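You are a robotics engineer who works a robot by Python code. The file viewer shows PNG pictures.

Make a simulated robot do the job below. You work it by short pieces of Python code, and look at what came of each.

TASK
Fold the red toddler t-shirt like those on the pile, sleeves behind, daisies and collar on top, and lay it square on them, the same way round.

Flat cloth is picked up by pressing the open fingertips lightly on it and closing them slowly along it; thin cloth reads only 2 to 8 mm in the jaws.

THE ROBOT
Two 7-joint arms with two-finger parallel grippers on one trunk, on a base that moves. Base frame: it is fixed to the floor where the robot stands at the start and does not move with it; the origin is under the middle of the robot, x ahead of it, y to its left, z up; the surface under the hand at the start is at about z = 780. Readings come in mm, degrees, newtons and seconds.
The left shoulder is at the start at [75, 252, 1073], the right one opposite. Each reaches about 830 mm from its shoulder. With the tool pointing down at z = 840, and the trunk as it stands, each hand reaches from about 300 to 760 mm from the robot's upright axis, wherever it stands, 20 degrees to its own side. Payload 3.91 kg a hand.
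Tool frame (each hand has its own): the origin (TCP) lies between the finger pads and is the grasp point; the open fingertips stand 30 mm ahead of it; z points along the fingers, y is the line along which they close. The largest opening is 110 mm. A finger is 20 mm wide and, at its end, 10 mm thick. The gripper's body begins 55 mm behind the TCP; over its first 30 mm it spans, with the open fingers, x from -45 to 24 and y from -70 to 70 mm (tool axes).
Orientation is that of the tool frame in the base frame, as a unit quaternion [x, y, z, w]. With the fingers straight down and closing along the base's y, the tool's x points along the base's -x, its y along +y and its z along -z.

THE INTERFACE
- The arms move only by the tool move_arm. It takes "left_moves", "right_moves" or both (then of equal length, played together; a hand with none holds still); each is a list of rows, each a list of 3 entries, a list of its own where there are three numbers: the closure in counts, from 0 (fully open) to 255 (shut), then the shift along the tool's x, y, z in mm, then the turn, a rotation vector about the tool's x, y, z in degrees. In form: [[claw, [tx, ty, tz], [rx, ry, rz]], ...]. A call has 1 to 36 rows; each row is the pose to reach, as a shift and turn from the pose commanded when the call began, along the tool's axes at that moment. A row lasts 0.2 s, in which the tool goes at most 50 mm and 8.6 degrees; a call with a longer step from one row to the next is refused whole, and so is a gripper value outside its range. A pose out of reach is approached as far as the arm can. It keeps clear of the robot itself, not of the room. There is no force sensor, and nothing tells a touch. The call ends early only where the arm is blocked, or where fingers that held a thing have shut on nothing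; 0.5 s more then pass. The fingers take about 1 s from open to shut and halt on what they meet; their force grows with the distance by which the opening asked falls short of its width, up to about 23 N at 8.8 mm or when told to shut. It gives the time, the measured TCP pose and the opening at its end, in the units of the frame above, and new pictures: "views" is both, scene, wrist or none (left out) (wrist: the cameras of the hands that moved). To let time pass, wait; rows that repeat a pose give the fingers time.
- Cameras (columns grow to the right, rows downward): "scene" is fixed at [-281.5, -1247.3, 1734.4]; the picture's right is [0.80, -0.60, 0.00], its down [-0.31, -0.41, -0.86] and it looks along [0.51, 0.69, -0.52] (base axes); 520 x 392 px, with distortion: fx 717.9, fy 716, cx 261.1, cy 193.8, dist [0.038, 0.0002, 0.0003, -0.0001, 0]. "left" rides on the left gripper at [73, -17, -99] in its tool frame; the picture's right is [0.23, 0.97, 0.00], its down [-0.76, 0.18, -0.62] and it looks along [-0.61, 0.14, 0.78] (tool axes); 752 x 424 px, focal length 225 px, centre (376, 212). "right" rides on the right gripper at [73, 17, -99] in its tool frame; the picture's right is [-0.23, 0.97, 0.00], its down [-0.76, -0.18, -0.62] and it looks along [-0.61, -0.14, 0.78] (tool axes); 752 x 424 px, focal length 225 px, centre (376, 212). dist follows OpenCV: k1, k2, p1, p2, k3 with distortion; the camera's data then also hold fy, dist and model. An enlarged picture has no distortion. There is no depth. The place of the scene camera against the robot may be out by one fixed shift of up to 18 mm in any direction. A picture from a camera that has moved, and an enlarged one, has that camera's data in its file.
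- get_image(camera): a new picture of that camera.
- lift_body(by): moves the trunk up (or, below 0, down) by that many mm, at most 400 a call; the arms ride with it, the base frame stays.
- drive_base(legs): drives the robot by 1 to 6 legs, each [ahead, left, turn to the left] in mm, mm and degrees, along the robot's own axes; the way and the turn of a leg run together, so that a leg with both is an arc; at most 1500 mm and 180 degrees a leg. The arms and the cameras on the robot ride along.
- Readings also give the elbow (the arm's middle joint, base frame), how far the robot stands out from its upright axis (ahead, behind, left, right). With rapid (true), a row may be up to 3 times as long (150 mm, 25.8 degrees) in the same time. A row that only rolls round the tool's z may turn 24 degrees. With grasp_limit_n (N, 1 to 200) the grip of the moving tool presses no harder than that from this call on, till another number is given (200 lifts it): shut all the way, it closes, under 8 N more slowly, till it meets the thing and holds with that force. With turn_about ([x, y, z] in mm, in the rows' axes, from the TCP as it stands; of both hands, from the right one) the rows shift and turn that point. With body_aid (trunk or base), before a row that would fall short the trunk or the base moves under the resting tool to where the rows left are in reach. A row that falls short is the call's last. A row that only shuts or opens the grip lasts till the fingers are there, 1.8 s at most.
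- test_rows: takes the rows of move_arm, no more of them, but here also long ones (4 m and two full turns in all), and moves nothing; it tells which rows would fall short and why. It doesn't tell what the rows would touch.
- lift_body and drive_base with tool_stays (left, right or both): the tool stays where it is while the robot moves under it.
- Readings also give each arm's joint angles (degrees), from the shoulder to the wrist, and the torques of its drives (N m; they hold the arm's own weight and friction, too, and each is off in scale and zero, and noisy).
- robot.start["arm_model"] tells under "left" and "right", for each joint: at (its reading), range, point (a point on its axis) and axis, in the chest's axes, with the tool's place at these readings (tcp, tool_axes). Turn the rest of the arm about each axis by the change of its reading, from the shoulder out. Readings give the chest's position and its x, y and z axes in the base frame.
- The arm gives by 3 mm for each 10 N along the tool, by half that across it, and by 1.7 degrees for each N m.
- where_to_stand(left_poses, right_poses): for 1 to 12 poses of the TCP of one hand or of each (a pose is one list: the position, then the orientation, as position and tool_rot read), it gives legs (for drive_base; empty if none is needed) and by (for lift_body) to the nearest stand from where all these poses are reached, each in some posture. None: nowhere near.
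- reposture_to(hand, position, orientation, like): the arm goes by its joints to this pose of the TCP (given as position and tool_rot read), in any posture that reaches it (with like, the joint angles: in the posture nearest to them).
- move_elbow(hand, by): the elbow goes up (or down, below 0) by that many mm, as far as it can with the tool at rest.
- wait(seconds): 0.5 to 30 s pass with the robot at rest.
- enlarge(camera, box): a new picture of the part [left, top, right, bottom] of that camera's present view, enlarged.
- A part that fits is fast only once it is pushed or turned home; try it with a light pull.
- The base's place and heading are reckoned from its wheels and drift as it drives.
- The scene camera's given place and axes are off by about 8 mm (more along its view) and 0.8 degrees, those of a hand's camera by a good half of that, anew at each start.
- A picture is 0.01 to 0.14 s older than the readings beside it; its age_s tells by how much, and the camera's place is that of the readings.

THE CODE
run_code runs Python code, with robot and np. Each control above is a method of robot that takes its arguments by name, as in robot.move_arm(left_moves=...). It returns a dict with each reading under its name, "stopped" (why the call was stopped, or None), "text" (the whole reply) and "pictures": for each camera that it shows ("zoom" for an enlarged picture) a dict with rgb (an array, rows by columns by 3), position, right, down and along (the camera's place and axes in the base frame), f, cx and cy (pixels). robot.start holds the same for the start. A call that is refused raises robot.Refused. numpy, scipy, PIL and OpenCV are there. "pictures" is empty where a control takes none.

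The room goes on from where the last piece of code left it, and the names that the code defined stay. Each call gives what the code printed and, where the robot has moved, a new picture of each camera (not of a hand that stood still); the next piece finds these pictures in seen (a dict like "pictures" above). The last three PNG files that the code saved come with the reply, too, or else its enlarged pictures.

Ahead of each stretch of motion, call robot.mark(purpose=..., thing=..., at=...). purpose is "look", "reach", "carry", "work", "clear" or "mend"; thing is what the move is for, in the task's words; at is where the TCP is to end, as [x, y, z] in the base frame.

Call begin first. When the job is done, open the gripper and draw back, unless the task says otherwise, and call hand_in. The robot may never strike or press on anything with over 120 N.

Request:
begin()

```text
The code runs in /workdir/runs/start0.
clock: 0.0
left_position: [431.6, -33.2, 1049.0]
left_tool_rot: [-0.004, 1.0, 0.001, -0.004]
left_opening: 110.0
left_joint angles: [141.9, 7.9, -84.6, 92.4, -69.0, 97.0, -92.8]
left_joint torques: [17.51, 2.88, 8.56, -1.62, -0.17, -0.02, -0.12]
left_elbow: [386.9, 268.1, 1192.0]
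right_position: [347.5, -477.2, 1084.6]
right_tool_rot: [-0.002, 1.0, 0.0, -0.003]
right_opening: 110.0
right_joint angles: [51.5, 116.7, -2.7, 112.2, 120.6, -97.1, 18.5]
right_joint torques: [6.13, 11.88, 7.08, -3.7, -0.05, -0.05, 0.05]
right_elbow: [52.9, -550.2, 1223.0]
trunk travel left (down, up): [-337.0, 178.0]
robot x, y, heading: [-0.1, 3.5, -0.3]
stands out: [480.0, 310.0, 320.0, 620.0]
chest position: [58.3, 0.0, 1083.5]
chest axes: [[0.852, 0.0, -0.5236], [0.0, 1.0, 0.0], [0.5236, 0.0, 0.852]]
at 0 s; pictures: scene, right, left
```

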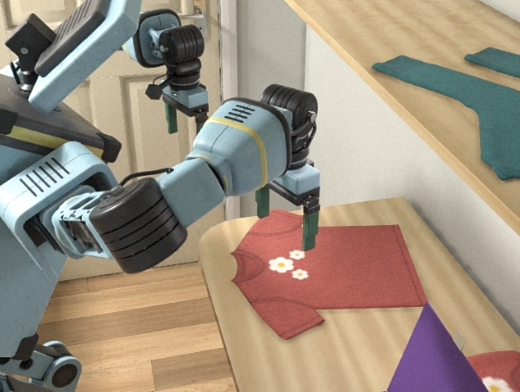

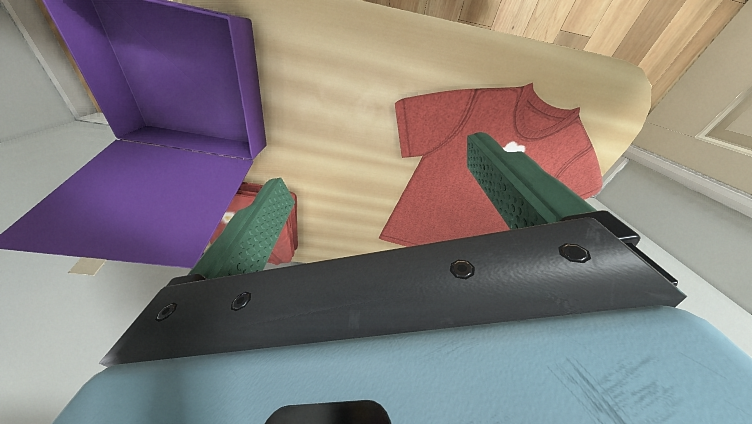

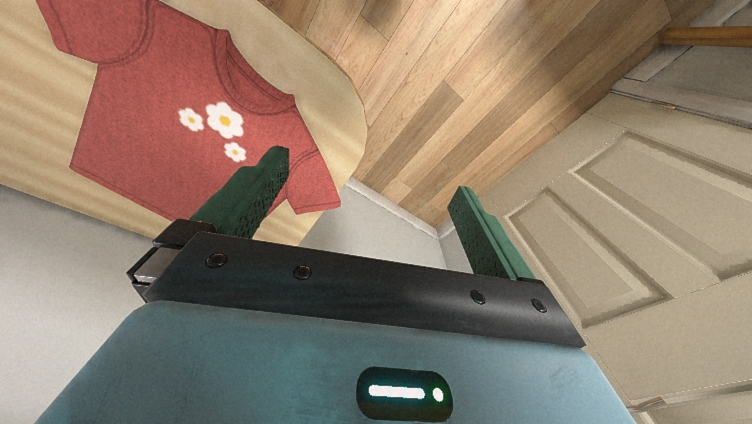

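```python
import pprint
s=robot.start
for k,v in s.items():
    if k=='pictures':
        for c,p in v.items(): print(c,{a:(b if a!='rgb' else b.shape) for a,b in p.items()})
    elif k!='text': print(k,v)
z1=robot.enlarge(camera='scene',box=[360,260,520,392])
z2=robot.enlarge(camera='scene',box=[200,180,460,376])
z3=robot.enlarge(camera='right',box=[160,140,360,290])
print(z1['text'])
```

```text
stopped None
clock 0.0
left_position [431.6, -33.2, 1049.0]
left_tool_rot [-0.004, 1.0, 0.001, -0.004]
left_opening 110.0
left_joint angles [141.9, 7.9, -84.6, 92.4, -69.0, 97.0, -92.8]
left_joint torques [17.51, 2.88, 8.56, -1.62, -0.17, -0.02, -0.12]
left_elbow [386.9, 268.1, 1192.0]
right_position [347.5, -477.2, 1084.6]
right_tool_rot [-0.002, 1.0, 0.0, -0.003]
right_opening 110.0
right_joint angles [51.5, 116.7, -2.7, 112.2, 120.6, -97.1, 18.5]
right_joint torques [6.13, 11.88, 7.08, -3.7, -0.05, -0.05, 0.05]
right_elbow [52.9, -550.2, 1223.0]
trunk travel left (down, up) [-337.0, 178.0]
robot x, y, heading [-0.1, 3.5, -0.3]
stands out [480.0, 310.0, 320.0, 620.0]
chest position [58.3, 0.0, 1083.5]
chest axes [[0.852, 0.0, -0.5236], [0.0, 1.0, 0.0], [0.5236, 0.0, 0.852]]
scene {'position': array([ -281.5, -1247.3,  1734.4]), 'right': array([ 0.8015, -0.5979,  0.    ]), 'down': array([-0.3082, -0.4131, -0.8569]), 'along': array([ 0.5124,  0.6869, -0.5154]), 'f': 717.9, 'cx': 261.1, 'cy': 193.8, 'fy': 716.0, 'dist': array([ 0.038 ,  0.0002,  0.0003, -0.0001,  0.    ]), 'model': 'radial', 'age_s': 0.046, 'rgb': (392, 520, 3)}
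right {'position': array([ 274.6, -459.9, 1183.6]), 'right': array([ 0.2227,  0.9749, -0.0019]), 'down': array([ 0.7652, -0.1736,  0.6199]), 'along': array([ 0.6041, -0.1395, -0.7847]), 'f': 225.3, 'cx': 376.0, 'cy': 212.0, 'age_s': 0.032, 'rgb': (424, 752, 3)}
left {'position': array([ 358.5,  -51.3, 1148.5]), 'right': array([-0.2359,  0.9717,  0.0026]), 'down': array([0.7643, 0.1839, 0.618 ]), 'along': array([ 0.6001,  0.1478, -0.7861]), 'f': 225.3, 'cx': 376.0, 'cy': 212.0, 'age_s': 0.041, 'rgb': (424, 752, 3)}
arm_model {'left': {'at': [141.86, 7.89, -84.65, 92.38, -69.01, 97.03, -92.78], 'range': [[-66.0, 170.0], [-23.0, 147.0], [-147.0, 147.0], [2.0, 144.0], [-164.0, 164.0], [-115.0, 115.0], [-172.0, 172.0]], 'point': [[20.0, 182.0, 0.0], [20.0, 252.0, 0.0], [81.1, 265.7, 77.8], [223.9, 268.1, 264.2], [240.9, 173.6, 300.8], [237.9, -33.5, 328.5], [266.3, -33.4, 281.4]], 'axis': [[0.0, -1.0, 0.0], [-0.7865, 0.0, 0.6176], [-0.6118, -0.1373, -0.779], [0.791, -0.0924, -0.6049], [0.0144, 0.9911, -0.1326], [0.8544, 0.0567, 0.5165], [-0.5172, -0.0015, 0.8558]], 'slides': [False, False, False, False, False, False, False], 'tcp': [336.1, -33.2, 165.9], 'tool_axes': [[-0.8558, -0.0083, -0.5172], [-0.0078, 1.0, -0.003], [0.5172, 0.0015, -0.8558]]}, 'right': {'at': [51.49, 116.72, -2.71, 112.24, 120.65, -97.06, 18.5], 'range': [[-66.0, 170.0], [-23.0, 147.0], [-147.0, 147.0], [2.0, 144.0], [-164.0, 164.0], [-115.0, 115.0], [-172.0, 172.0]], 'point': [[20.0, -182.0, 0.0], [20.0, -252.0, 0.0], [-15.1, -341.2, 28.0], [-77.4, -549.9, 115.8], [-7.1, -543.6, 190.5], [147.4, -477.1, 314.4], [175.9, -477.2, 267.4]], 'axis': [[0.0, -1.0, 0.0], [-0.6226, 0.0, -0.7825], [-0.3519, -0.8932, 0.28], [-0.6687, 0.4492, 0.5925], [0.7395, 0.3184, 0.5932], [0.274, -0.9472, 0.1668], [0.5194, -0.0003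, -0.8545]], 'slides': [False, False, False, False, False, False, False], 'tcp': [246.1, -477.2, 152.0], 'tool_axes': [[-0.8545, -0.0036, -0.5194], [-0.003, 1.0, -0.0021], [0.5194, -0.0003, -0.8545]]}}
2.97 times; it has an f, cx and cy of its own
at 0 s; pictures: 002_zoom.png, 003_zoom.png, 004_zoom.png
```

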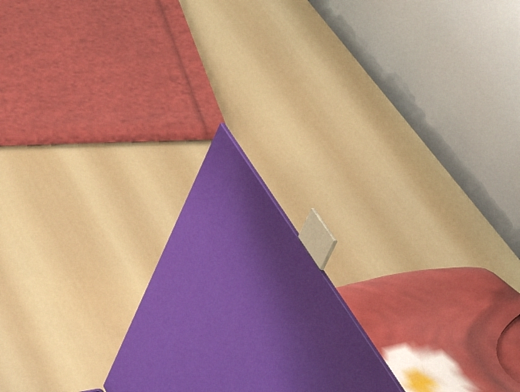

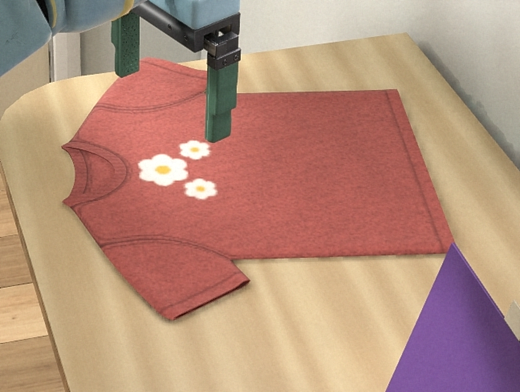

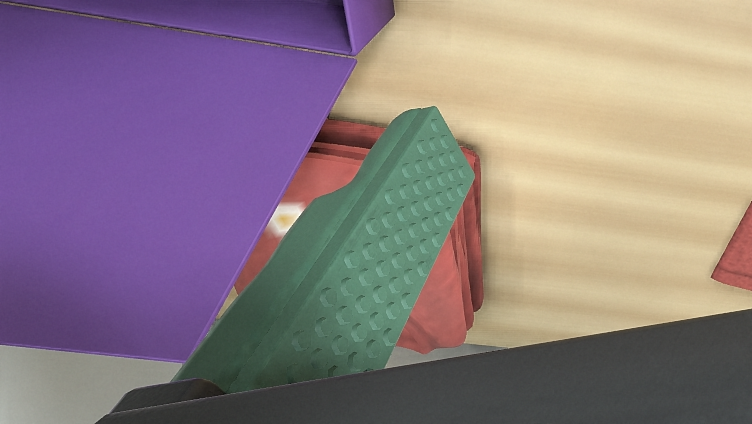

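```python
import cv2
from PIL import Image
from scipy.spatial.transform import Rotation as R, Slerp
def proj(p,P):
    P=np.asarray(P,float); d=P-p['position']
    x=d@p['right'];y=d@p['down'];z=d@p['along']
    x=x/z;y=y/z
    if 'dist' in p and p.get('dist') is not None:
        k1,k2,p1,p2,k3=p['dist'];r2=x*x+y*y
        f=1+k1*r2+k2*r2**2+k3*r2**3
        x,y=x*f+2*p1*x*y+p2*(r2+2*x*x),y*f+p1*(r2+2*y*y)+2*p2*x*y
    return np.stack([p['cx']+p['f']*x,p['cy']+p.get('fy',p['f'])*y],-1),z
def ray(p,u,v):
    x=(u-p['cx'])/p['f'];y=(v-p['cy'])/p.get('fy',p['f'])
    if 'dist' in p and p.get('dist') is not None:
        x,y=cv2.undistortPoints(np.array([[[x,y]]],float),np.eye(3),np.array(p['dist']))[0,0]
    d=x*p['right']+y*p['down']+p['along'];return d/np.linalg.norm(d)
def hit(p,u,v,z):
    d=ray(p,u,v);return p['position']+d*(z-p['position'][2])/d[2]
def tri(obs):
    A=np.zeros((3,3));b=np.zeros(3)
    for p,u,v in obs:
        d=ray(p,u,v);M=np.eye(3)-np.outer(d,d);A+=M;b+=M@p['position']
    X=np.linalg.solve(A,b)
    return X,[np.round(proj(p,X)[0]-[u,v],1) for p,u,v in obs]
def ortho(p,z,xr=(250,950),yr=(-950,100),s=1.0,grid=50,name=None):
    # up=+x, left=+y
    xs=np.arange(xr[1],xr[0],-1/s);ys=np.arange(yr[1],yr[0],-1/s)
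    Y,X=np.meshgrid(ys,xs);P=np.stack([X,Y,np.full_like(X,z)],-1)
    uv,zz=proj(p,P);uv[zz<=0]=-10
    im=cv2.remap(np.ascontiguousarray(p['rgb']),uv[...,0].astype('f4'),uv[...,1].astype('f4'),cv2.INTER_CUBIC)
    if grid:
        ov=im.copy()
        for x in range(int(np.ceil(xr[0]/grid)*grid),int(xr[1]),grid):
            r=int(round((xr[1]-x)*s));cv2.line(ov,(0,r),(im.shape[1],r),(0,0,255),1)
            cv2.putText(im,str(x),(2,r-2),0,0.4,(0,0,0),1);cv2.putText(ov,str(x),(2,r-2),0,0.4,(0,0,0),1)
        for y in range(int(np.ceil(yr[0]/grid)*grid),int(yr[1]),grid):
            c=int(round((yr[1]-y)*s));cv2.line(ov,(c,0),(c,im.shape[0]),(0,0,255),1)
            cv2.putText(im,str(y),(c+2,12),0,0.4,(0,0,0),1);cv2.putText(ov,str(y),(c+2,12),0,0.4,(0,0,0),1)
        im=cv2.addWeighted(im,0.7,ov,0.3,0)
    if name: Image.fromarray(im).save(name)
    return im
P0=robot.start['pictures']
for c in P0: ortho(P0[c],780,name=f'o_{c}.png')
```

```text
at 0 s; pictures: o_scene.png, o_right.png, o_left.png
```

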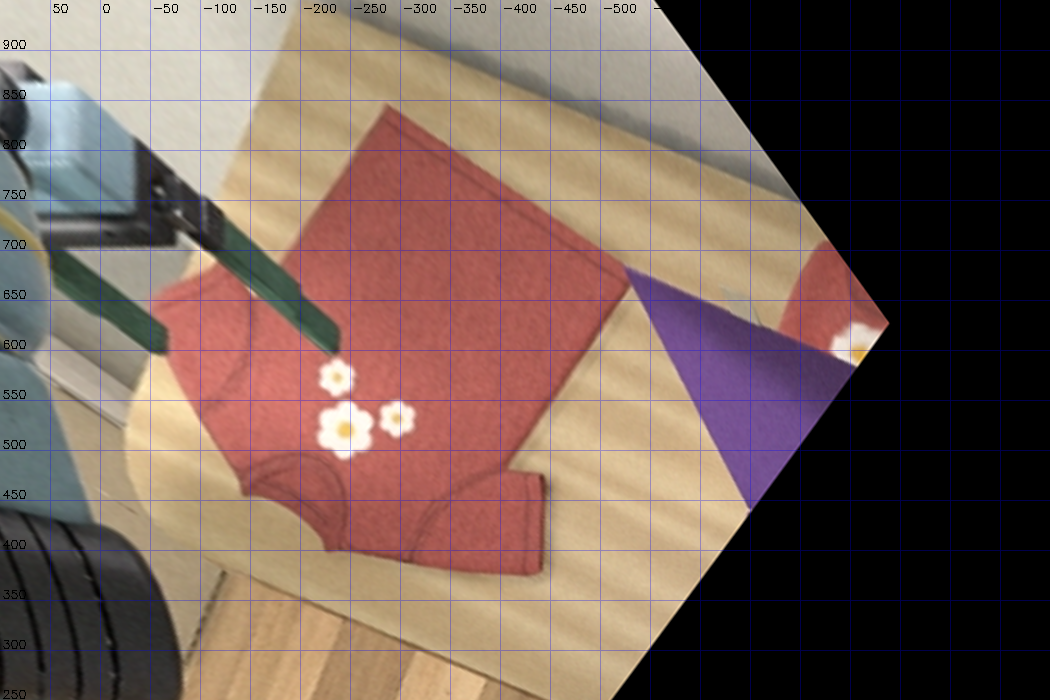

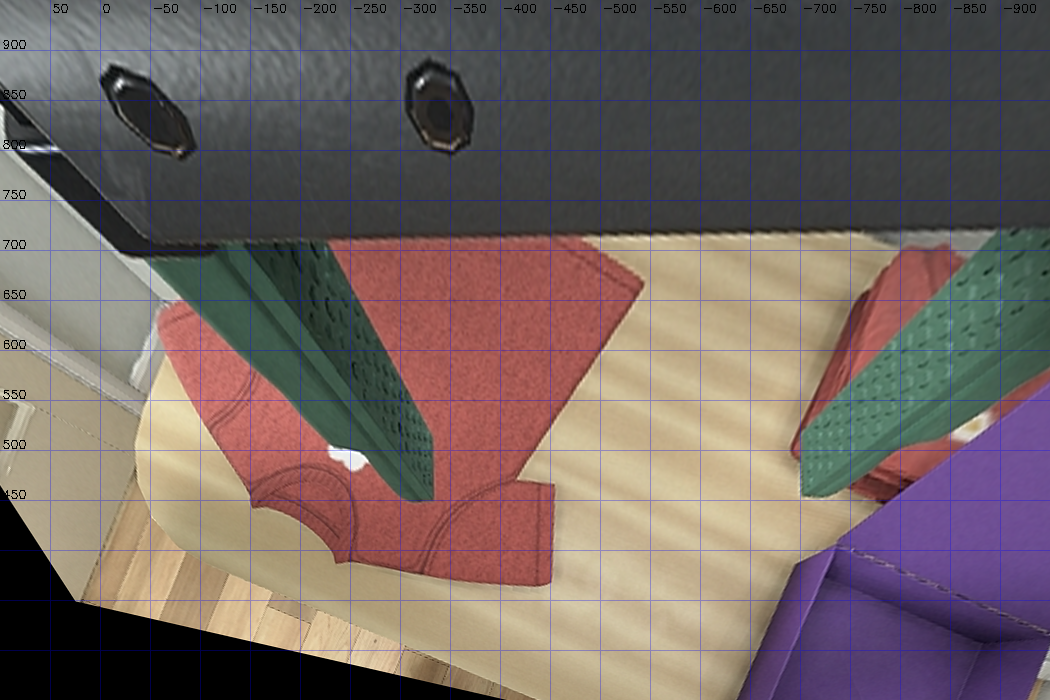

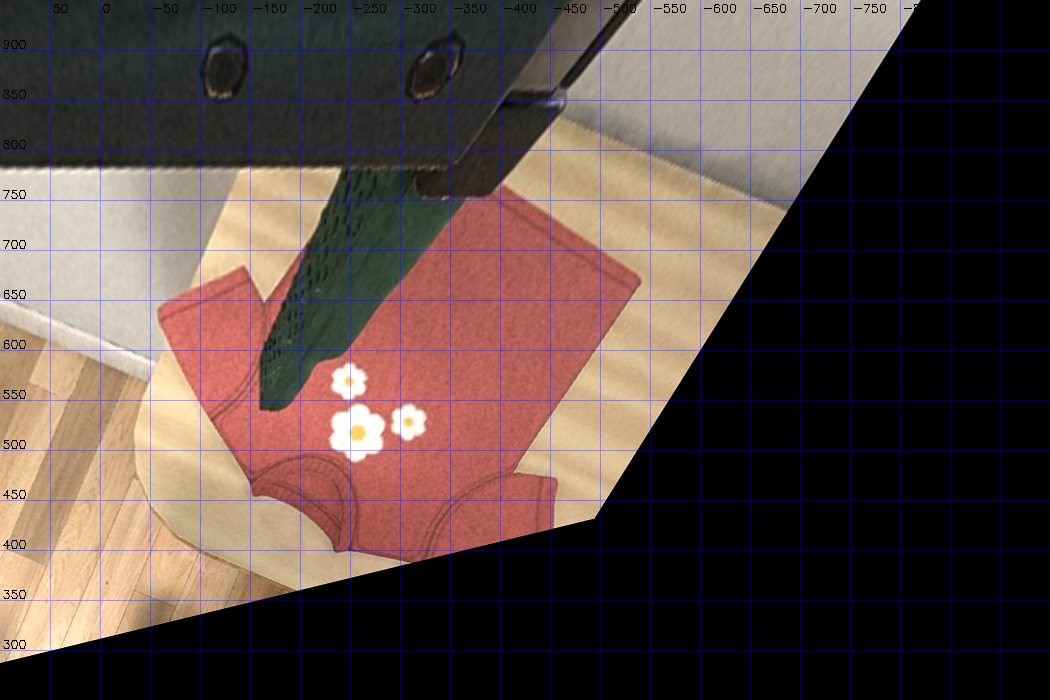

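```python
Z={}
Z['s_full']=robot.enlarge(camera='scene',box=[260,0,520,196])['pictures']['zoom']
Z['r_left']=robot.enlarge(camera='right',box=[0,0,376,300])['pictures']['zoom']
Z['l_shirt']=robot.enlarge(camera='left',box=[20,0,396,250])['pictures']['zoom']
for k,p in Z.items(): print(k,p['rgb'].shape,p['f'],p['cx'],p['cy'])
print(tri([(P0['scene'],427,302),(P0['right'],195,268)]))
print(tri([(P0['scene'],458,340),(P0['right'],88,266)]))
```

```text
s_full (392, 520, 3) 1434.1 3.6 387.1
r_left (424, 752, 3) 318.4 531.4 299.6
l_shirt (424, 752, 3) 382.1 637.7 359.6
(array([ 435.20814321, -710.01450693, 1021.96475975]), [array([-0.7,  0.9]), array([0.1, 1.6])])
(array([ 395.93982515, -800.94879938, 1033.35026324]), [array([-0.8,  0.9]), array([0. , 1.6])])
at 0 s; pictures: 005_zoom.png, 006_zoom.png, 007_zoom.png
```

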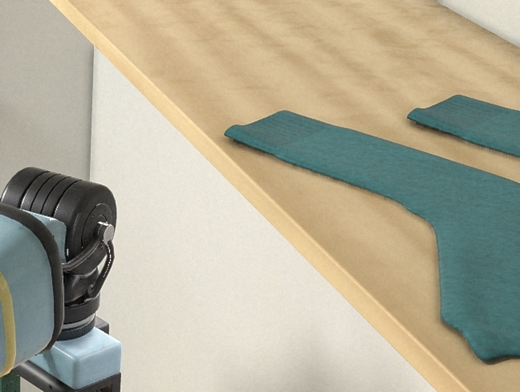

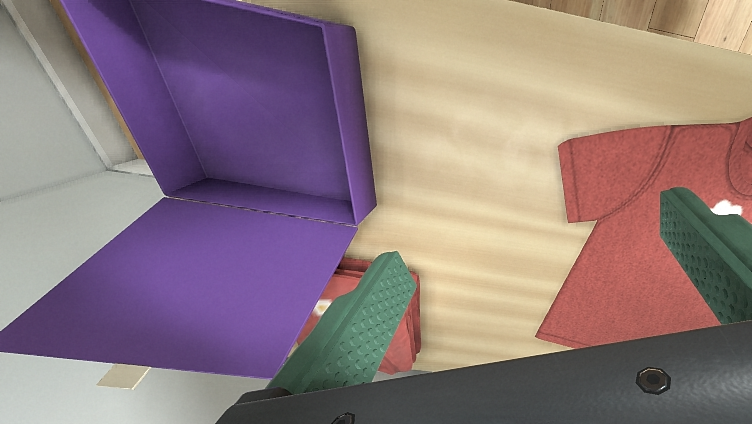

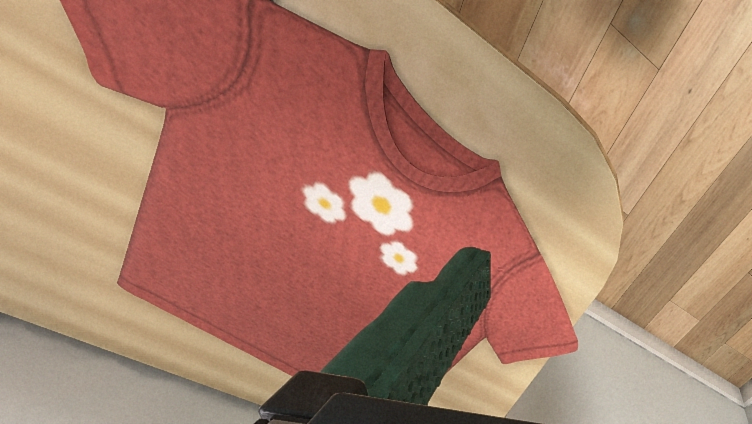

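```python
S=P0['scene'];Rr=P0['right'];L=P0['left']
for nm,p,pts in [('scene far',S,[(405,198),(460,255),(518,330)]),('scene near',S,[(203,270),(220,332),(237,390)]),('right near',Rr,[(365,2),(480,30),(600,58)]),('left far',L,[(2,187),(80,213),(160,243)]),('left end',L,[(362,155),(340,190),(300,243)])]:
    X=np.array([hit(p,u,v,780) for u,v in pts]);d=X[-1]-X[0];print(nm,X[:,:2].round().tolist(),np.degrees(np.arctan2(d[1],d[0])).round(1))
th=np.radians(-22);U=np.array([np.cos(th),np.sin(th),0]);V=np.array([-np.sin(th),np.cos(th),0])
p=Z['s_full']
for uv in [(440,0),(518,35)]:
    d=ray(p,*uv);t=(965-p['position']@U)/(d@U);X=p['position']+t*d;print('shelf back',X.round(),X@V)
zs=X[2]
for uv in [(62,0),(250,190),(455,390)]:
    X=hit(p,*uv,zs);print('front',X.round(),X@U,X@V)
for uv in [(225,133),(285,110),(485,362)]:
    X=hit(p,*uv,zs);print('sock',X.round(),X@U,X@V)
# wall corner
for uv in [(94,50),(90,170)]:
    d=ray(p,*uv);t=(965-p['position']@U)/(d@U);X=p['position']+t*d;print('corner',X.round(),X@V)
# table height by triangulation
print(tri([(S,284,264),(L,224,120)]))
print(tri([(S,232,253),(L,293,96),(Rr,580,108)]))
print(tri([(S,232,281),(L,227,30),(Rr,532,84)]))
print(tri([(L,69,166),(Rr,379,238)]))
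print(tri([(S,307,307),(L,97,63),(Rr,423,156)]))
for uv in [(0,247),(195,268),(253,158),(118,139),(266,146),(250,19)]:
    print(uv,hit(Rr,*uv,1025).round(),hit(Rr,*uv,830).round(),hit(Rr,*uv,780).round())
```

```text
scene far [[949.0, -211.0], [866.0, -458.0], [760.0, -689.0]] -111.6
scene near [[371.0, -159.0], [290.0, -348.0], [230.0, -491.0]] -113.1
right near [[239.0, -467.0], [302.0, -318.0], [375.0, -144.0]] 67.2
left far [[748.0, -689.0], [786.0, -580.0], [846.0, -449.0]] 67.6
left end [[523.0, -35.0], [604.0, -62.0], [771.0, -133.0]] -21.5
shelf back [ 882. -393. 1341.] -33.82871445598376
shelf back [ 832. -518. 1347.] -168.52319389202043
front [ 576. -191. 1347.] 605.4971663703241 38.85286465399193
front [ 394. -622. 1347.] 598.2155905648984 -429.42649845007867
front [ 291. -874. 1347.] 597.5976191568212 -701.1726348049755
sock [ 455. -535. 1347.] 622.5069573012878 -325.5840480519893
sock [ 527. -527. 1347.] 686.0388742818978 -291.7232341124285
sock [ 328. -865. 1347.] 628.3414867819732 -679.0018725766536
corner [1276.  582.  965.] 1017.7574666137244
corner [1276.  582.  745.] 1017.8580097707772
(array([ 517.62134999, -255.85545277,  786.27812507]), [array([-1.2,  0.8]), array([-0.7,  2. ])])
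(array([ 450.93276642, -151.6396676 ,  784.36509081]), [array([-1.1,  0.9]), array([ 0.1, -3.1]), array([-0.4,  4.7])])
(array([ 394.59337457, -234.59851866,  782.61766277]), [array([-0.7,  1.1]), array([-0.8, -3.4]), array([0.5, 3.9])])
(array([ 669.10185562, -543.08570943,  777.98865126]), [array([-0.2,  0.4]), array([-0. , -0.3])])
(array([ 469.48014261, -406.9439137 ,  789.10551831]), [array([3.4, 1.3]), array([-4.1, -5. ]), array([ 4.4, -0.1])])
(0, 247) [ 356. -875. 1025.] [  456. -1385.   830.] [  482. -1516.   780.]
(195, 268) [ 430. -703. 1025.] [  620. -1003.   830.] [  669. -1080.   780.]
(253, 158) [ 325. -567. 1025.] [ 388. -699.  830.] [ 404. -733.  780.]
(118, 139) [ 291. -653. 1025.] [ 311. -891.  830.] [ 316. -952.  780.]
(266, 146) [ 319. -553. 1025.] [ 374. -667.  830.] [ 388. -696.  780.]
(250, 19) [ 253. -525. 1025.] [ 227. -604.  830.] [ 221. -624.  780.]
at 0 s; pictures: none, as the robot has not moved
```

```python
th=np.radians(-22.4);U=np.array([np.cos(th),np.sin(th),0]);V=np.array([-np.sin(th),np.cos(th),0]);Zv=np.array([0,0,1.])
def T(u,v,z): return u*U+v*V+z*Zv
def uvz(X): X=np.asarray(X,float);return np.stack([X@U,X@V,X[...,2]],-1)
Z['body']=robot.enlarge(camera='scene',box=[0,196,260,392])['pictures']['zoom']
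Z['head']=robot.enlarge(camera='scene',box=[0,0,260,196])['pictures']['zoom']
def hity(p,u,v,y):
    d=ray(p,u,v);return p['position']+d*(y-p['position'][1])/d[1]
for uv in [(140,15),(120,60),(55,110),(68,260),(30,340),(80,370),(55,345)]:
    print(uv,[hity(S,*uv,y).round().tolist() for y in (-120,0,100)])
def tq(closedir,zdir):
    z=np.array(zdir,float);z/=np.linalg.norm(z);y=np.array(closedir,float);y-=z*(y@z);y/=np.linalg.norm(y)
    return R.from_matrix(np.stack([np.cross(y,z),y,z],1))
for u in (735,900):
  for tilt in (0,30):
    q=tq(V,-Zv*np.cos(np.radians(tilt))+U*np.sin(np.radians(tilt))).as_quat()
    r=robot.where_to_stand(right_poses=[list(T(u,-630,850))+list(q)],left_poses=[list(T(u,-470,850))+list(q)])
    print(u,tilt,r['text'])
```

```text
(140, 15) [[294.0, -120.0, 1352.0], [355.0, 0.0, 1311.0], [406.0, 100.0, 1277.0]]
(120, 60) [[247.0, -120.0, 1279.0], [303.0, 0.0, 1231.0], [350.0, 100.0, 1191.0]]
(55, 110) [[115.0, -120.0, 1218.0], [158.0, 0.0, 1163.0], [193.0, 100.0, 1117.0]]
(68, 260) [[93.0, -120.0, 906.0], [133.0, 0.0, 818.0], [167.0, 100.0, 745.0]]
(30, 340) [[-7.0, -120.0, 756.0], [22.0, 0.0, 652.0], [46.0, 100.0, 565.0]]
(80, 370) [[80.0, -120.0, 623.0], [118.0, 0.0, 505.0], [150.0, 100.0, 407.0]]
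(55, 345) [[38.0, -120.0, 717.0], [72.0, 0.0, 609.0], [101.0, 100.0, 519.0]]
735 0 legs: [[75.0, -600.0, 0.0]]
by: 0.0
735 30 legs: [[75.0, -450.0, 0.0], [0.0, 0.0, -15.0]]
by: 0.0
900 0 legs: [[150.0, -675.0, 0.0], [0.0, 0.0, -15.0]]
by: 100.0
900 30 legs: [[75.0, -600.0, 0.0], [0.0, 0.0, -15.0]]
by: 0.0
at 0 s; pictures: scene, 008_zoom.png, 009_zoom.png
```

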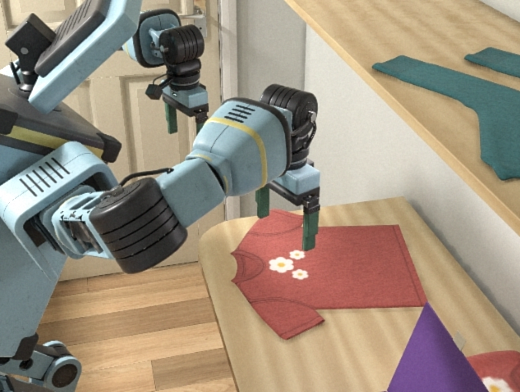

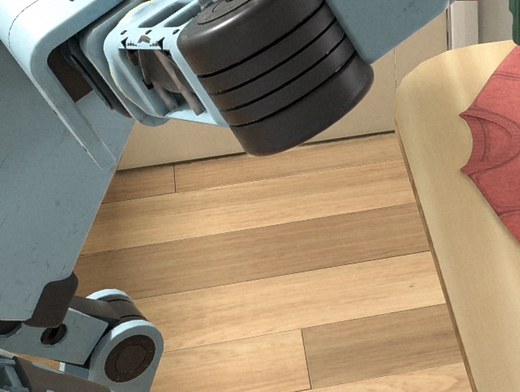

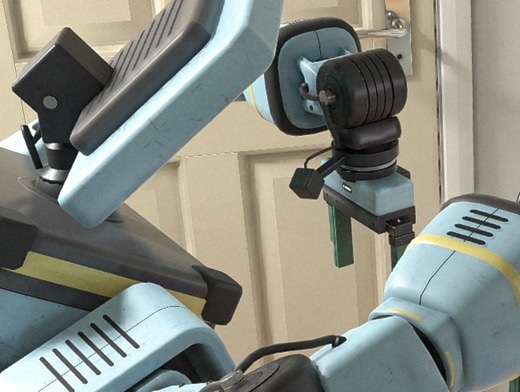

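```python
AM=robot.start['arm_model']
def fk(side,q):
    m=AM[side];Rm=np.eye(3);t=np.zeros(3);pts=[]
    for i in range(7):
        p=np.array(m['point'][i]);a=np.array(m['axis'][i]);a=a/np.linalg.norm(a)
        pts.append(Rm@p+t)
        Ri=R.from_rotvec(a*np.radians(q[i]-m['at'][i])).as_matrix()
        t=t+Rm@(p-Ri@p);Rm=Rm@Ri
    return np.array(pts),Rm@np.array(m['tcp'])+t,Rm@np.array(m['tool_axes']).T
st=robot.start
C=np.array(st['chest axes']).T;cp=np.array(st['chest position'])
for sd in('left','right'):
    pts,tcp,Rt=fk(sd,st[sd+'_joint angles']);print((pts@C.T+cp).round(),(C@tcp+cp).round(),(C@Rt).round(2))
    print([round(float(np.linalg.norm(fk(sd,[0,0,0,e,0,0,0])[0][5]-fk(sd,[0,0,0,e,0,0,0])[0][1]))) for e in (2,10,20,30,45,90,144)])
def orthoT(p,z,ur=(380,1000),vr=(-800,260),s=1.0,grid=50,name=None):
    q=dict(p)
    for k in('position','right','down','along'): q[k]=uvz(p[k])
    return ortho(q,z,ur,vr,s,grid,name)
orthoT(L,782,name='a.png');orthoT(Rr,782,name='b.png')
orthoT(L,0,ur=(0,1000),vr=(-800,1300),s=0.5,grid=100,name='c.png')
zp={'position':None}
p=z1['pictures']['zoom']
for z in (800,820,840):
    print(z,[uvz(hit(p,*uv,z)).round().tolist() for uv in [(415,380),(480,268),(340,287),(500,350)]])
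```

```text
[[  75.  182. 1073.]
 [  75.  252. 1073.]
 [ 168.  266. 1107.]
 [ 387.  268. 1192.]
 [ 421.  174. 1214.]
 [ 433.  -33. 1239.]
 [ 432.  -33. 1184.]] [ 431.  -33. 1049.] [[-1.   -0.01 -0.01]
 [-0.01  1.    0.  ]
 [ 0.01  0.   -1.  ]]
[641, 643, 641, 634, 614, 495, 256]
[[  75. -182. 1073.]
 [  75. -252. 1073.]
 [  60. -341. 1115.]
 [  53. -550. 1223.]
 [ 152. -544. 1249.]
 [ 349. -477. 1274.]
 [ 348. -477. 1219.]] [ 348. -478. 1084.] [[-1. -0. -0.]
 [-0.  1. -0.]
 [ 0. -0. -1.]]
[641, 643, 641, 634, 614, 495, 256]
800 [[826.0, -490.0, 800.0], [913.0, -416.0, 800.0], [820.0, -409.0, 800.0], [887.0, -481.0, 800.0]]
820 [[813.0, -507.0, 820.0], [898.0, -434.0, 820.0], [807.0, -428.0, 820.0], [873.0, -498.0, 820.0]]
840 [[800.0, -523.0, 840.0], [883.0, -452.0, 840.0], [794.0, -446.0, 840.0], [858.0, -514.0, 840.0]]
at 0 s; pictures: a.png, b.png, c.png
```

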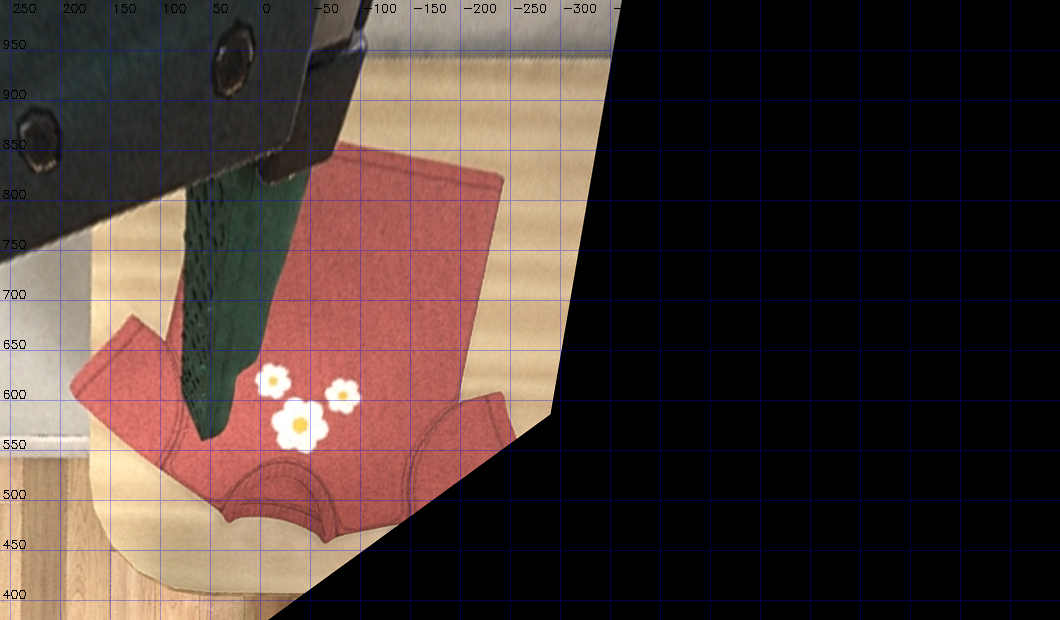

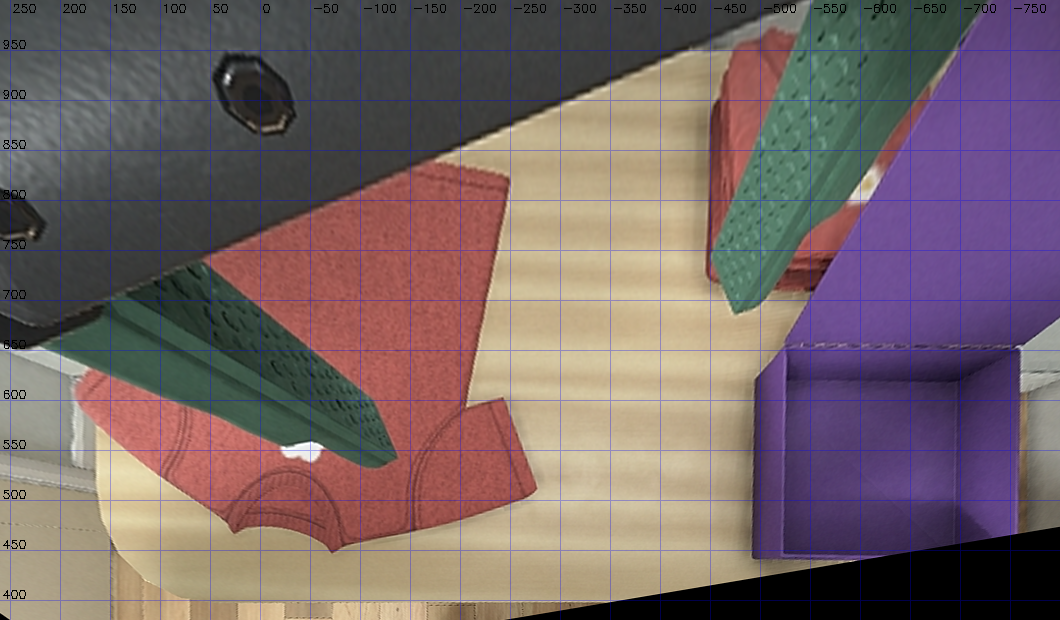

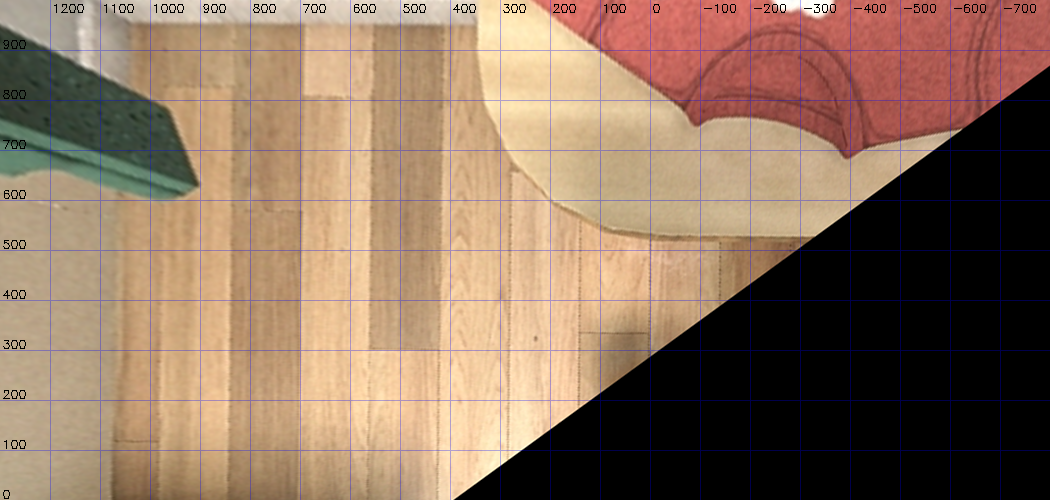

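```python
state={k:robot.start[k] for k in robot.start if k not in('pictures','text','arm_model')}
cmd={}
def sync(sides=('left','right')):
    for s_ in sides: cmd[s_]=(np.array(state[s_+'_position'],float),R.from_quat(state[s_+'_tool_rot']))
sync()
def upd(r):
    for k in r:
        if k not in('pictures','text'): state[k]=r[k]
    return r
RT=R.from_euler('z',th)
def ori(yaw=0,fwd=0,side=0):
    # table frame: fingers down, closing along v; yaw about z; fwd: fingers lean toward the tool's 'front'; side: fingers lean to the left
    base=R.from_quat([0,1,0,0])
    return RT*R.from_euler('z',yaw,degrees=True)*R.from_euler('x',side,degrees=True)*R.from_euler('y',-fwd,degrees=True)*base
def tipP(tip,rot): return T(*tip)-30*rot.apply([0,0,1])
def cnt(op): return int(round(np.clip(255*(1-op/110),0,255)))
def rel(s_,pos,rot,op,ref=None):
    p0,r0=ref or cmd[s_]
    return [cnt(op),[float(x) for x in r0.inv().apply(pos-p0)],[float(x) for x in (r0.inv()*rot).as_rotvec(degrees=True)]]
def equiv(pos,rot,stand):
    x,y,h=state['robot x, y, heading'];pb=T(stand[0],stand[1],0);hb=np.degrees(th)+stand[2]
    D=R.from_euler('z',h-hb,degrees=True)
    return np.array([x,y,0])+D.apply(pos-pb),D*rot
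def test(Ls,Rs,stand=None):
    kw={}
    for s_,W in(('left',Ls),('right',Rs)):
        if W: kw[s_+'_moves']=[rel(s_,*(equiv(p,r,stand) if stand else (p,r)),op) for p,r,op in W]
    return robot.test_rows(**kw)
def W(tip,op,**k):
    r=ori(**k);return (tipP(tip,r),r,op)
print(ori(0,30,0).apply([0,0,1])@np.stack([U,V,Zv],1),ori(0,0,30).apply([0,0,1])@np.stack([U,V,Zv],1))
Ls=[W((521,59,900),50,yaw=-12),W((521,59,782),50,yaw=-12),W((490,120,920),0),W((470,260,1040),0),W((475,100,970),0),W((480,-130,790),0,side=25)]
Rs=[W((800,-50,900),50,yaw=-12,fwd=30),W((858,-12,782),50,yaw=-12,fwd=30),W((830,90,920),0,fwd=35),W((810,260,1040),0,fwd=45),W((815,100,970),0,fwd=35),W((820,-130,790),0,fwd=25,side=25)]
for stand in [(150,30,20),(150,0,10),(150,60,10),(120,30,10),(170,80,0)]:
    r=test(Ls,Rs,stand);print(stand,r['text'],'\n')
print(r.keys())
```

```text
[ 5.00000000e-01 -4.80975661e-18 -8.66025404e-01] [-4.80975661e-18  5.00000000e-01 -8.66025404e-01]
(150, 30, 20) left hand would fall short: row 6 (row 6: the arm would meet the robot's body; short by 206.0 mm and 17.0 degrees; no clear posture reaches the last pose from here; it does with the base 0.0 mm ahead and -200.0 to the left and the trunk moved by 150.0; with body_aid the robot looks for a place from which the rows are in reach)
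right hand would fall short: row 3, 4, 5 (row 3: joint 2 at its end (1 is at the shoulder); short by 42.0 mm and 3.0 degrees; another posture of the arm reaches the last pose; with body_aid the robot looks for a place from which the rows are in reach) 

(150, 0, 10) left hand would fall short: row 6 (row 6: the arm would meet the robot's body; short by 119.0 mm and 10.0 degrees; no clear posture reaches the last pose from here; it does with the base -141.0 mm ahead and -141.0 to the left; with body_aid the robot looks for a place from which the rows are in reach)
right hand would fall short: row 1, 2, 3, 4, 5, 6 (row 1: joint 2 at its end (1 is at the shoulder); short by 24.0 mm and 2.0 degrees; another posture of the arm reaches the last pose; with body_aid the robot looks for a place from which the rows are in reach) 

(150, 60, 10) left hand would fall short: row 6 (row 6: the arm would meet the robot's body; short by 195.0 mm and 16.0 degrees; no clear posture reaches the last pose from here; it does with the base 0.0 mm ahead and -200.0 to the left; with body_aid the robot looks for a place from which the rows are in reach)
right hand would fall short: row 2, 3, 4, 5, 6 (row 2: joint 2 at its end (1 is at the shoulder); short by 58.0 mm and 0.0 degrees; another posture of the arm reaches the last pose; with body_aid the robot looks for a place from which the rows are in reach) 

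(120, 30, 10) left hand would fall short: row 6 (row 6: the arm would meet the robot's body; short by 160.0 mm and 13.0 degrees; no clear posture reaches the last pose from here; it does with the base -141.0 mm ahead and -141.0 to the left; with body_aid the robot looks for a place from which the rows are in reach)
right hand would fall short: row 1, 2, 3, 4, 5, 6 (row 1: joint 2 at its end (1 is at the shoulder); short by 6.0 mm and 0.0 degrees; another posture of the arm reaches the last pose; with body_aid the robot looks for a place from which the rows are in reach) 

(170, 80, 0) left hand would fall short: row 4, 5, 6 (row 4: the arm would meet the robot's body; short by 112.0 mm and 0.0 degrees; no clear posture reaches the last pose from here; it does with the base -141.0 mm ahead and -141.0 to the left; with body_aid the robot looks for a place from which the rows are in reach)
right hand would fall short: row 1, 2, 3, 4, 5, 6 (row 1: joint 2 at its end (1 is at the shoulder); short by 35.0 mm and 2.0 degrees; another posture of the arm reaches the last pose; with body_aid the robot looks for a place from which the rows are in reach) 

dict_keys(['stopped', 'text', 'left hand would fall short', 'right hand would fall short', 'pictures'])
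at 0 s; pictures: scene
```

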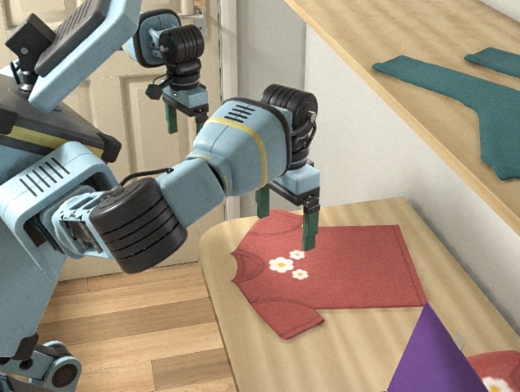

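```python
Ls=[W((521,59,900),50,yaw=-12),W((521,59,782),50,yaw=-12),W((490,120,920),0,fwd=10),W((470,200,1075),0,fwd=20),W((475,20,990),0,fwd=10),W((480,-140,790),0,side=25),W((580,150,782),0),W((580,-110,790),0,side=20)]
Rs=[W((800,-50,900),50,yaw=-12,fwd=30),W((858,-12,782),50,yaw=-12,fwd=30),W((830,90,920),0,fwd=35,side=10),W((810,200,1075),0,fwd=45,side=20),W((815,20,990),0,fwd=35,side=20),W((820,-140,790),0,fwd=25,side=25),W((830,85,782),0,fwd=30),W((830,-45,790),0,fwd=25,side=20)]
for stand in [(150,-190,28),(150,-140,25),(170,-140,30),(120,-150,25),(150,-120,20),(170,-170,35)]:
    r=test(Ls,Rs,stand);print(stand,r['text'],'\n')
```

```text
(150, -190, 28) left hand would fall short: row 6, 8 (row 6: the arm would meet the robot's body; short by 44.0 mm and 4.0 degrees; no clear posture reaches the last pose from here; it does with the base -71.0 mm ahead and -71.0 to the left; it does with the tool turned by [-13.0, 7.0, 0.0] degrees about the base axes; with body_aid the robot looks for a place from which the rows are in reach)
right hand would fall short: row 1, 2, 3, 4, 5, 7, 8 (row 1: joint 2 at its end (1 is at the shoulder); short by 43.0 mm and 5.0 degrees; another posture of the arm reaches the last pose; with body_aid the robot looks for a place from which the rows are in reach) 

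(150, -140, 25) left hand would fall short: row 6, 7, 8 (row 6: the arm would meet the robot's body; short by 89.0 mm and 9.0 degrees; no clear posture reaches the last pose from here; it does with the base -71.0 mm ahead and -71.0 to the left; it does with the tool turned by [-14.0, 6.0, 0.0] degrees about the base axes; with body_aid the robot looks for a place from which the rows are in reach)
right hand would fall short: row 1, 2, 3, 4, 5, 7, 8 (row 1: joint 2 at its end (1 is at the shoulder); short by 22.0 mm and 2.0 degrees; another posture of the arm reaches the last pose; with body_aid the robot looks for a place from which the rows are in reach) 

(170, -140, 30) left hand would fall short: row 6, 7, 8 (row 6: the arm would meet the robot's body; short by 111.0 mm and 11.0 degrees; no clear posture reaches the last pose from here; it does with the base -71.0 mm ahead and -71.0 to the left; it does with the tool turned by [-26.0, 15.0, 0.0] degrees about the base axes; with body_aid the robot looks for a place from which the rows are in reach)
right hand would fall short: row 2, 3, 4, 5, 7, 8 (row 2: joint 1, 2 at its end (1 is at the shoulder); short by 54.0 mm and 0.0 degrees; another posture of the arm reaches the last pose; with body_aid the robot looks for a place from which the rows are in reach) 

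(120, -150, 25) left hand would fall short: row 6, 7, 8 (row 6: the arm would meet the robot's body; short by 78.0 mm and 8.0 degrees; no clear posture reaches the last pose from here; it does with the base -71.0 mm ahead and -71.0 to the left; it does with the tool turned by [-14.0, -4.0, -4.0] degrees about the base axes; with body_aid the robot looks for a place from which the rows are in reach)
right hand would fall short: row 1, 2, 3, 4, 5, 7, 8 (row 1: joint 2 at its end (1 is at the shoulder); short by 36.0 mm and 4.0 degrees; another posture of the arm reaches the last pose; with body_aid the robot looks for a place from which the rows are in reach) 

(150, -120, 20) left hand would fall short: row 6, 7, 8 (row 6: the arm would meet the robot's body; short by 78.0 mm and 8.0 degrees; no clear posture reaches the last pose from here; it does with the base -71.0 mm ahead and -71.0 to the left; it does with the tool turned by [-14.0, 5.0, 0.0] degrees about the base axes; with body_aid the robot looks for a place from which the rows are in reach)
right hand would fall short: row 1, 2, 3, 4, 5, 6, 7, 8 (row 1: joint 2 at its end (1 is at the shoulder); short by 48.0 mm and 5.0 degrees; another posture of the arm reaches the last pose; with body_aid the robot looks for a place from which the rows are in reach) 

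(170, -170, 35) left hand would fall short: row 6, 7, 8 (row 6: the arm would meet the robot's body; short by 111.0 mm and 11.0 degrees; no clear posture reaches the last pose from here; it does with the base -71.0 mm ahead and -71.0 to the left; it does with the tool turned by [-24.0, 17.0, 0.0] degrees about the base axes; with body_aid the robot looks for a place from which the rows are in reach)
right hand would fall short: row 2, 3, 4, 5, 7, 8 (row 2: joint 1, 2 at its end (1 is at the shoulder); short by 12.0 mm and 0.0 degrees; another posture of the arm reaches the last pose; with body_aid the robot looks for a place from which the rows are in reach)
at 0 s; pictures: scene
```

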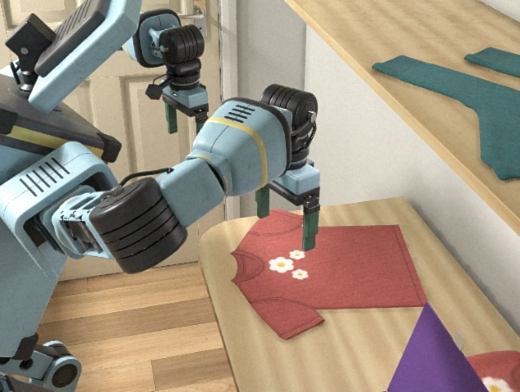

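```python
from scipy.optimize import least_squares
def chest_for(stand=None):
    Cc=np.array(state['chest axes']).T;c=np.array(state['chest position'],float)
    if stand is None: return Cc,c
    x,y,h=state['robot x, y, heading'];D=R.from_euler('z',np.degrees(th)+stand[2]-h,degrees=True)
    return D.as_matrix()@Cc,T(stand[0],stand[1],0)+D.apply(c-[x,y,0])+(stand[3]*Zv if len(stand)>3 else 0)
def ik(side,pos,rot,q0,stand=None,ez=None):
    Cc,c=chest_for(stand);p=Cc.T@(pos-c);Rt=Cc.T@rot.as_matrix();rg=np.array(AM[side]['range'])
    q0=np.clip(q0,rg[:,0]+1,rg[:,1]-1)
    def f(q):
        pts,t,Rm=fk(side,q)
        e=[t-p,R.from_matrix(Rm.T@Rt).as_rotvec()*200,0.003*(q-q0)]
        if ez is not None: e.append([0.05*((Cc@pts[3]+c)[2]-ez)])
        return np.concatenate(e)
    r=least_squares(f,q0,bounds=(rg[:,0],rg[:,1]),max_nfev=60)
    pts,t,Rm=fk(side,r.x);return r.x,np.linalg.norm(r.fun[:6]),pts@Cc.T+c
stand=(140,-200,25)
for sd,Ws,seeds in(('right',Rs,[[120,30,-85,60,-60,60,-90],[120,30,-85,60,110,-60,90],[120,30,85,60,-110,-60,90]]),('left',Ls,[state['left_joint angles']])):
  for q0 in seeds:
    print(sd,q0);q=np.array(q0,float)
    for p,r,op in Ws:
        q,e,pts=ik(sd,p,r,q,stand,ez=1130)
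        print('  ',uvz(p).round(),q.round(),round(e,1),'elbow',uvz(pts[3]).round(),'wrist',uvz(pts[5]).round())
```

```text
right [120, 30, -85, 60, -60, 60, -90]
   [785. -47. 926.] [ 133.   18. -104.   80. -107.   86.  -79.] 0.0 elbow [ 639. -329. 1130.] wrist [ 692.  -27. 1091.]
   [843.  -9. 808.] [ 133.   -5. -147.   51.  -73.   54.  -88.] 0.1 elbow [ 594. -216. 1112.] wrist [750.  11. 973.]
   [813.  86. 944.] [ 133.   -1. -109.   53. -103.   67.  -92.] 0.0 elbow [ 600. -230. 1130.] wrist [ 704.   59. 1097.]
   [ 789.  193. 1095.] [ 136.  -23.  -89.   18. -118.   67. -101.] 12.7 elbow [ 507. -135. 1149.] wrist [ 649.  132. 1215.]
   [ 798.   12. 1013.] [ 132.   21.  -90.   82. -116.   76.  -84.] 0.0 elbow [ 642. -345. 1130.] wrist [ 689.  -42. 1159.]
   [ 807. -151.  815.] [ 138.   42. -132.  100. -118.   34.  -72.] 0.0 elbow [ 638. -473. 1130.] wrist [ 727. -224.  971.]
   [815.  85. 808.] [ 123.  -18. -147.   27.  -66.   56. -107.] 0.7 elbow [ 549. -159. 1058.] wrist [720.  84. 973.]
   [817. -54. 816.] [ 135.   23. -130.   84. -104.   38.  -77.] 0.0 elbow [ 645. -365. 1130.] wrist [ 737. -113.  977.]
right [120, 30, -85, 60, 110, -60, 90]
   [785. -47. 926.] [ 133.   18. -104.   80.   73.  -86.  101.] 0.0 elbow [ 639. -329. 1130.] wrist [ 692.  -27. 1090.]
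   [843.  -9. 808.] [ 133.   -5. -147.   51.  107.  -54.   92.] 0.1 elbow [ 594. -216. 1112.] wrist [750.  11. 973.]
   [813.  86. 944.] [ 133.   -1. -109.   53.   77.  -67.   88.] 0.0 elbow [ 600. -230. 1130.] wrist [ 704.   59. 1097.]
   [ 789.  193. 1095.] [136. -23. -89.  18.  62. -67.  79.] 12.8 elbow [ 507. -135. 1149.] wrist [ 648.  132. 1215.]
   [ 798.   12. 1013.] [132.  21. -90.  82.  64. -76.  96.] 0.0 elbow [ 642. -345. 1130.] wrist [ 689.  -42. 1159.]
   [ 807. -151.  815.] [ 138.   42. -132.  100.   62.  -34.  109.] 0.0 elbow [ 638. -473. 1130.] wrist [ 727. -224.  971.]
   [815.  85. 808.] [ 123.  -18. -147.   27.  114.  -56.   73.] 0.7 elbow [ 549. -159. 1058.] wrist [719.  84. 973.]
   [817. -54. 816.] [ 135.   23. -130.   84.   76.  -38.  103.] 0.0 elbow [ 645. -365. 1130.] wrist [ 737. -113.  977.]
right [120, 30, 85, 60, -110, -60, 90]
   [785. -47. 926.] [123. -20.  10.   2. -35. -93.  59.] 82.0 elbow [ 555. -167. 1111.] wrist [ 770.   54. 1100.]
   [843.  -9. 808.] [111. -18.  -3.   2. -27. -72.  63.] 27.4 elbow [ 558. -169. 1045.] wrist [775.  39. 973.]
   [813.  86. 944.] [ 133.   -1. -109.   53.   77.  -67.   88.] 0.0 elbow [ 600. -230. 1130.] wrist [ 704.   59. 1097.]
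   [ 789.  193. 1095.] [136. -23. -89.  18.  62. -67.  79.] 12.8 elbow [ 507. -135. 1149.] wrist [ 648.  132. 1215.]
   [ 798.   12. 1013.] [132.  21. -90.  82.  64. -76.  96.] 0.0 elbow [ 642. -345. 1130.] wrist [ 689.  -42. 1159.]
   [ 807. -151.  815.] [ 138.   42. -132.  100.   62.  -34.  109.] 0.0 elbow [ 638. -473. 1130.] wrist [ 727. -224.  971.]
   [815.  85. 808.] [ 123.  -18. -147.   27.  114.  -56.   73.] 0.7 elbow [ 549. -159. 1058.] wrist [719.  84. 973.]
   [817. -54. 816.] [ 135.   23. -130.   84.   76.  -38.  103.] 0.0 elbow [ 645. -365. 1130.] wrist [ 737. -113.  977.]
left [141.9, 7.9, -84.6, 92.4, -69.0, 97.0, -92.8]
   [521.  59. 930.] [ 133.   27.  -95.  109.  -81.   87. -136.] 0.0 elbow [ 326.  298. 1130.] wrist [ 521.   59. 1120.]
   [521.  59. 812.] [ 134.   21. -117.  108.  -85.   65. -135.] 0.0 elbow [ 346.  278. 1130.] wrist [ 521.   59. 1002.]
   [485. 120. 950.] [ 134.   43.  -93.  123.  -87.   84. -125.] 0.0 elbow [ 248.  352. 1130.] wrist [ 452.  120. 1137.]
   [ 460.  200. 1103.] [ 133.   53.  -64.  117.  -80.  103. -139.] 0.0 elbow [ 190.  374. 1130.] wrist [ 395.  200. 1282.]
   [ 470.   20. 1020.] [ 131.   26.  -73.  122.  -82.  100. -108.] 0.0 elbow [ 326.  298. 1130.] wrist [ 437.   20. 1207.]
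   [ 480. -153.  817.] [ 134.  -23. -112.   93.  -81.   88.  -93.] 0.1 elbow [ 432.   41. 1124.] wrist [ 480. -233.  989.]
   [580. 150. 812.] [ 135.   24. -122.   91.  -77.   64. -144.] 0.0 elbow [ 336.  289. 1130.] wrist [ 580.  150. 1002.]
   [ 580. -120.  818.] [ 135.  -22. -118.   76.  -76.   80. -114.] 0.0 elbow [ 431.   50. 1130.] wrist [ 580. -185.  997.]
at 0 s; pictures: none, as the robot has not moved
```

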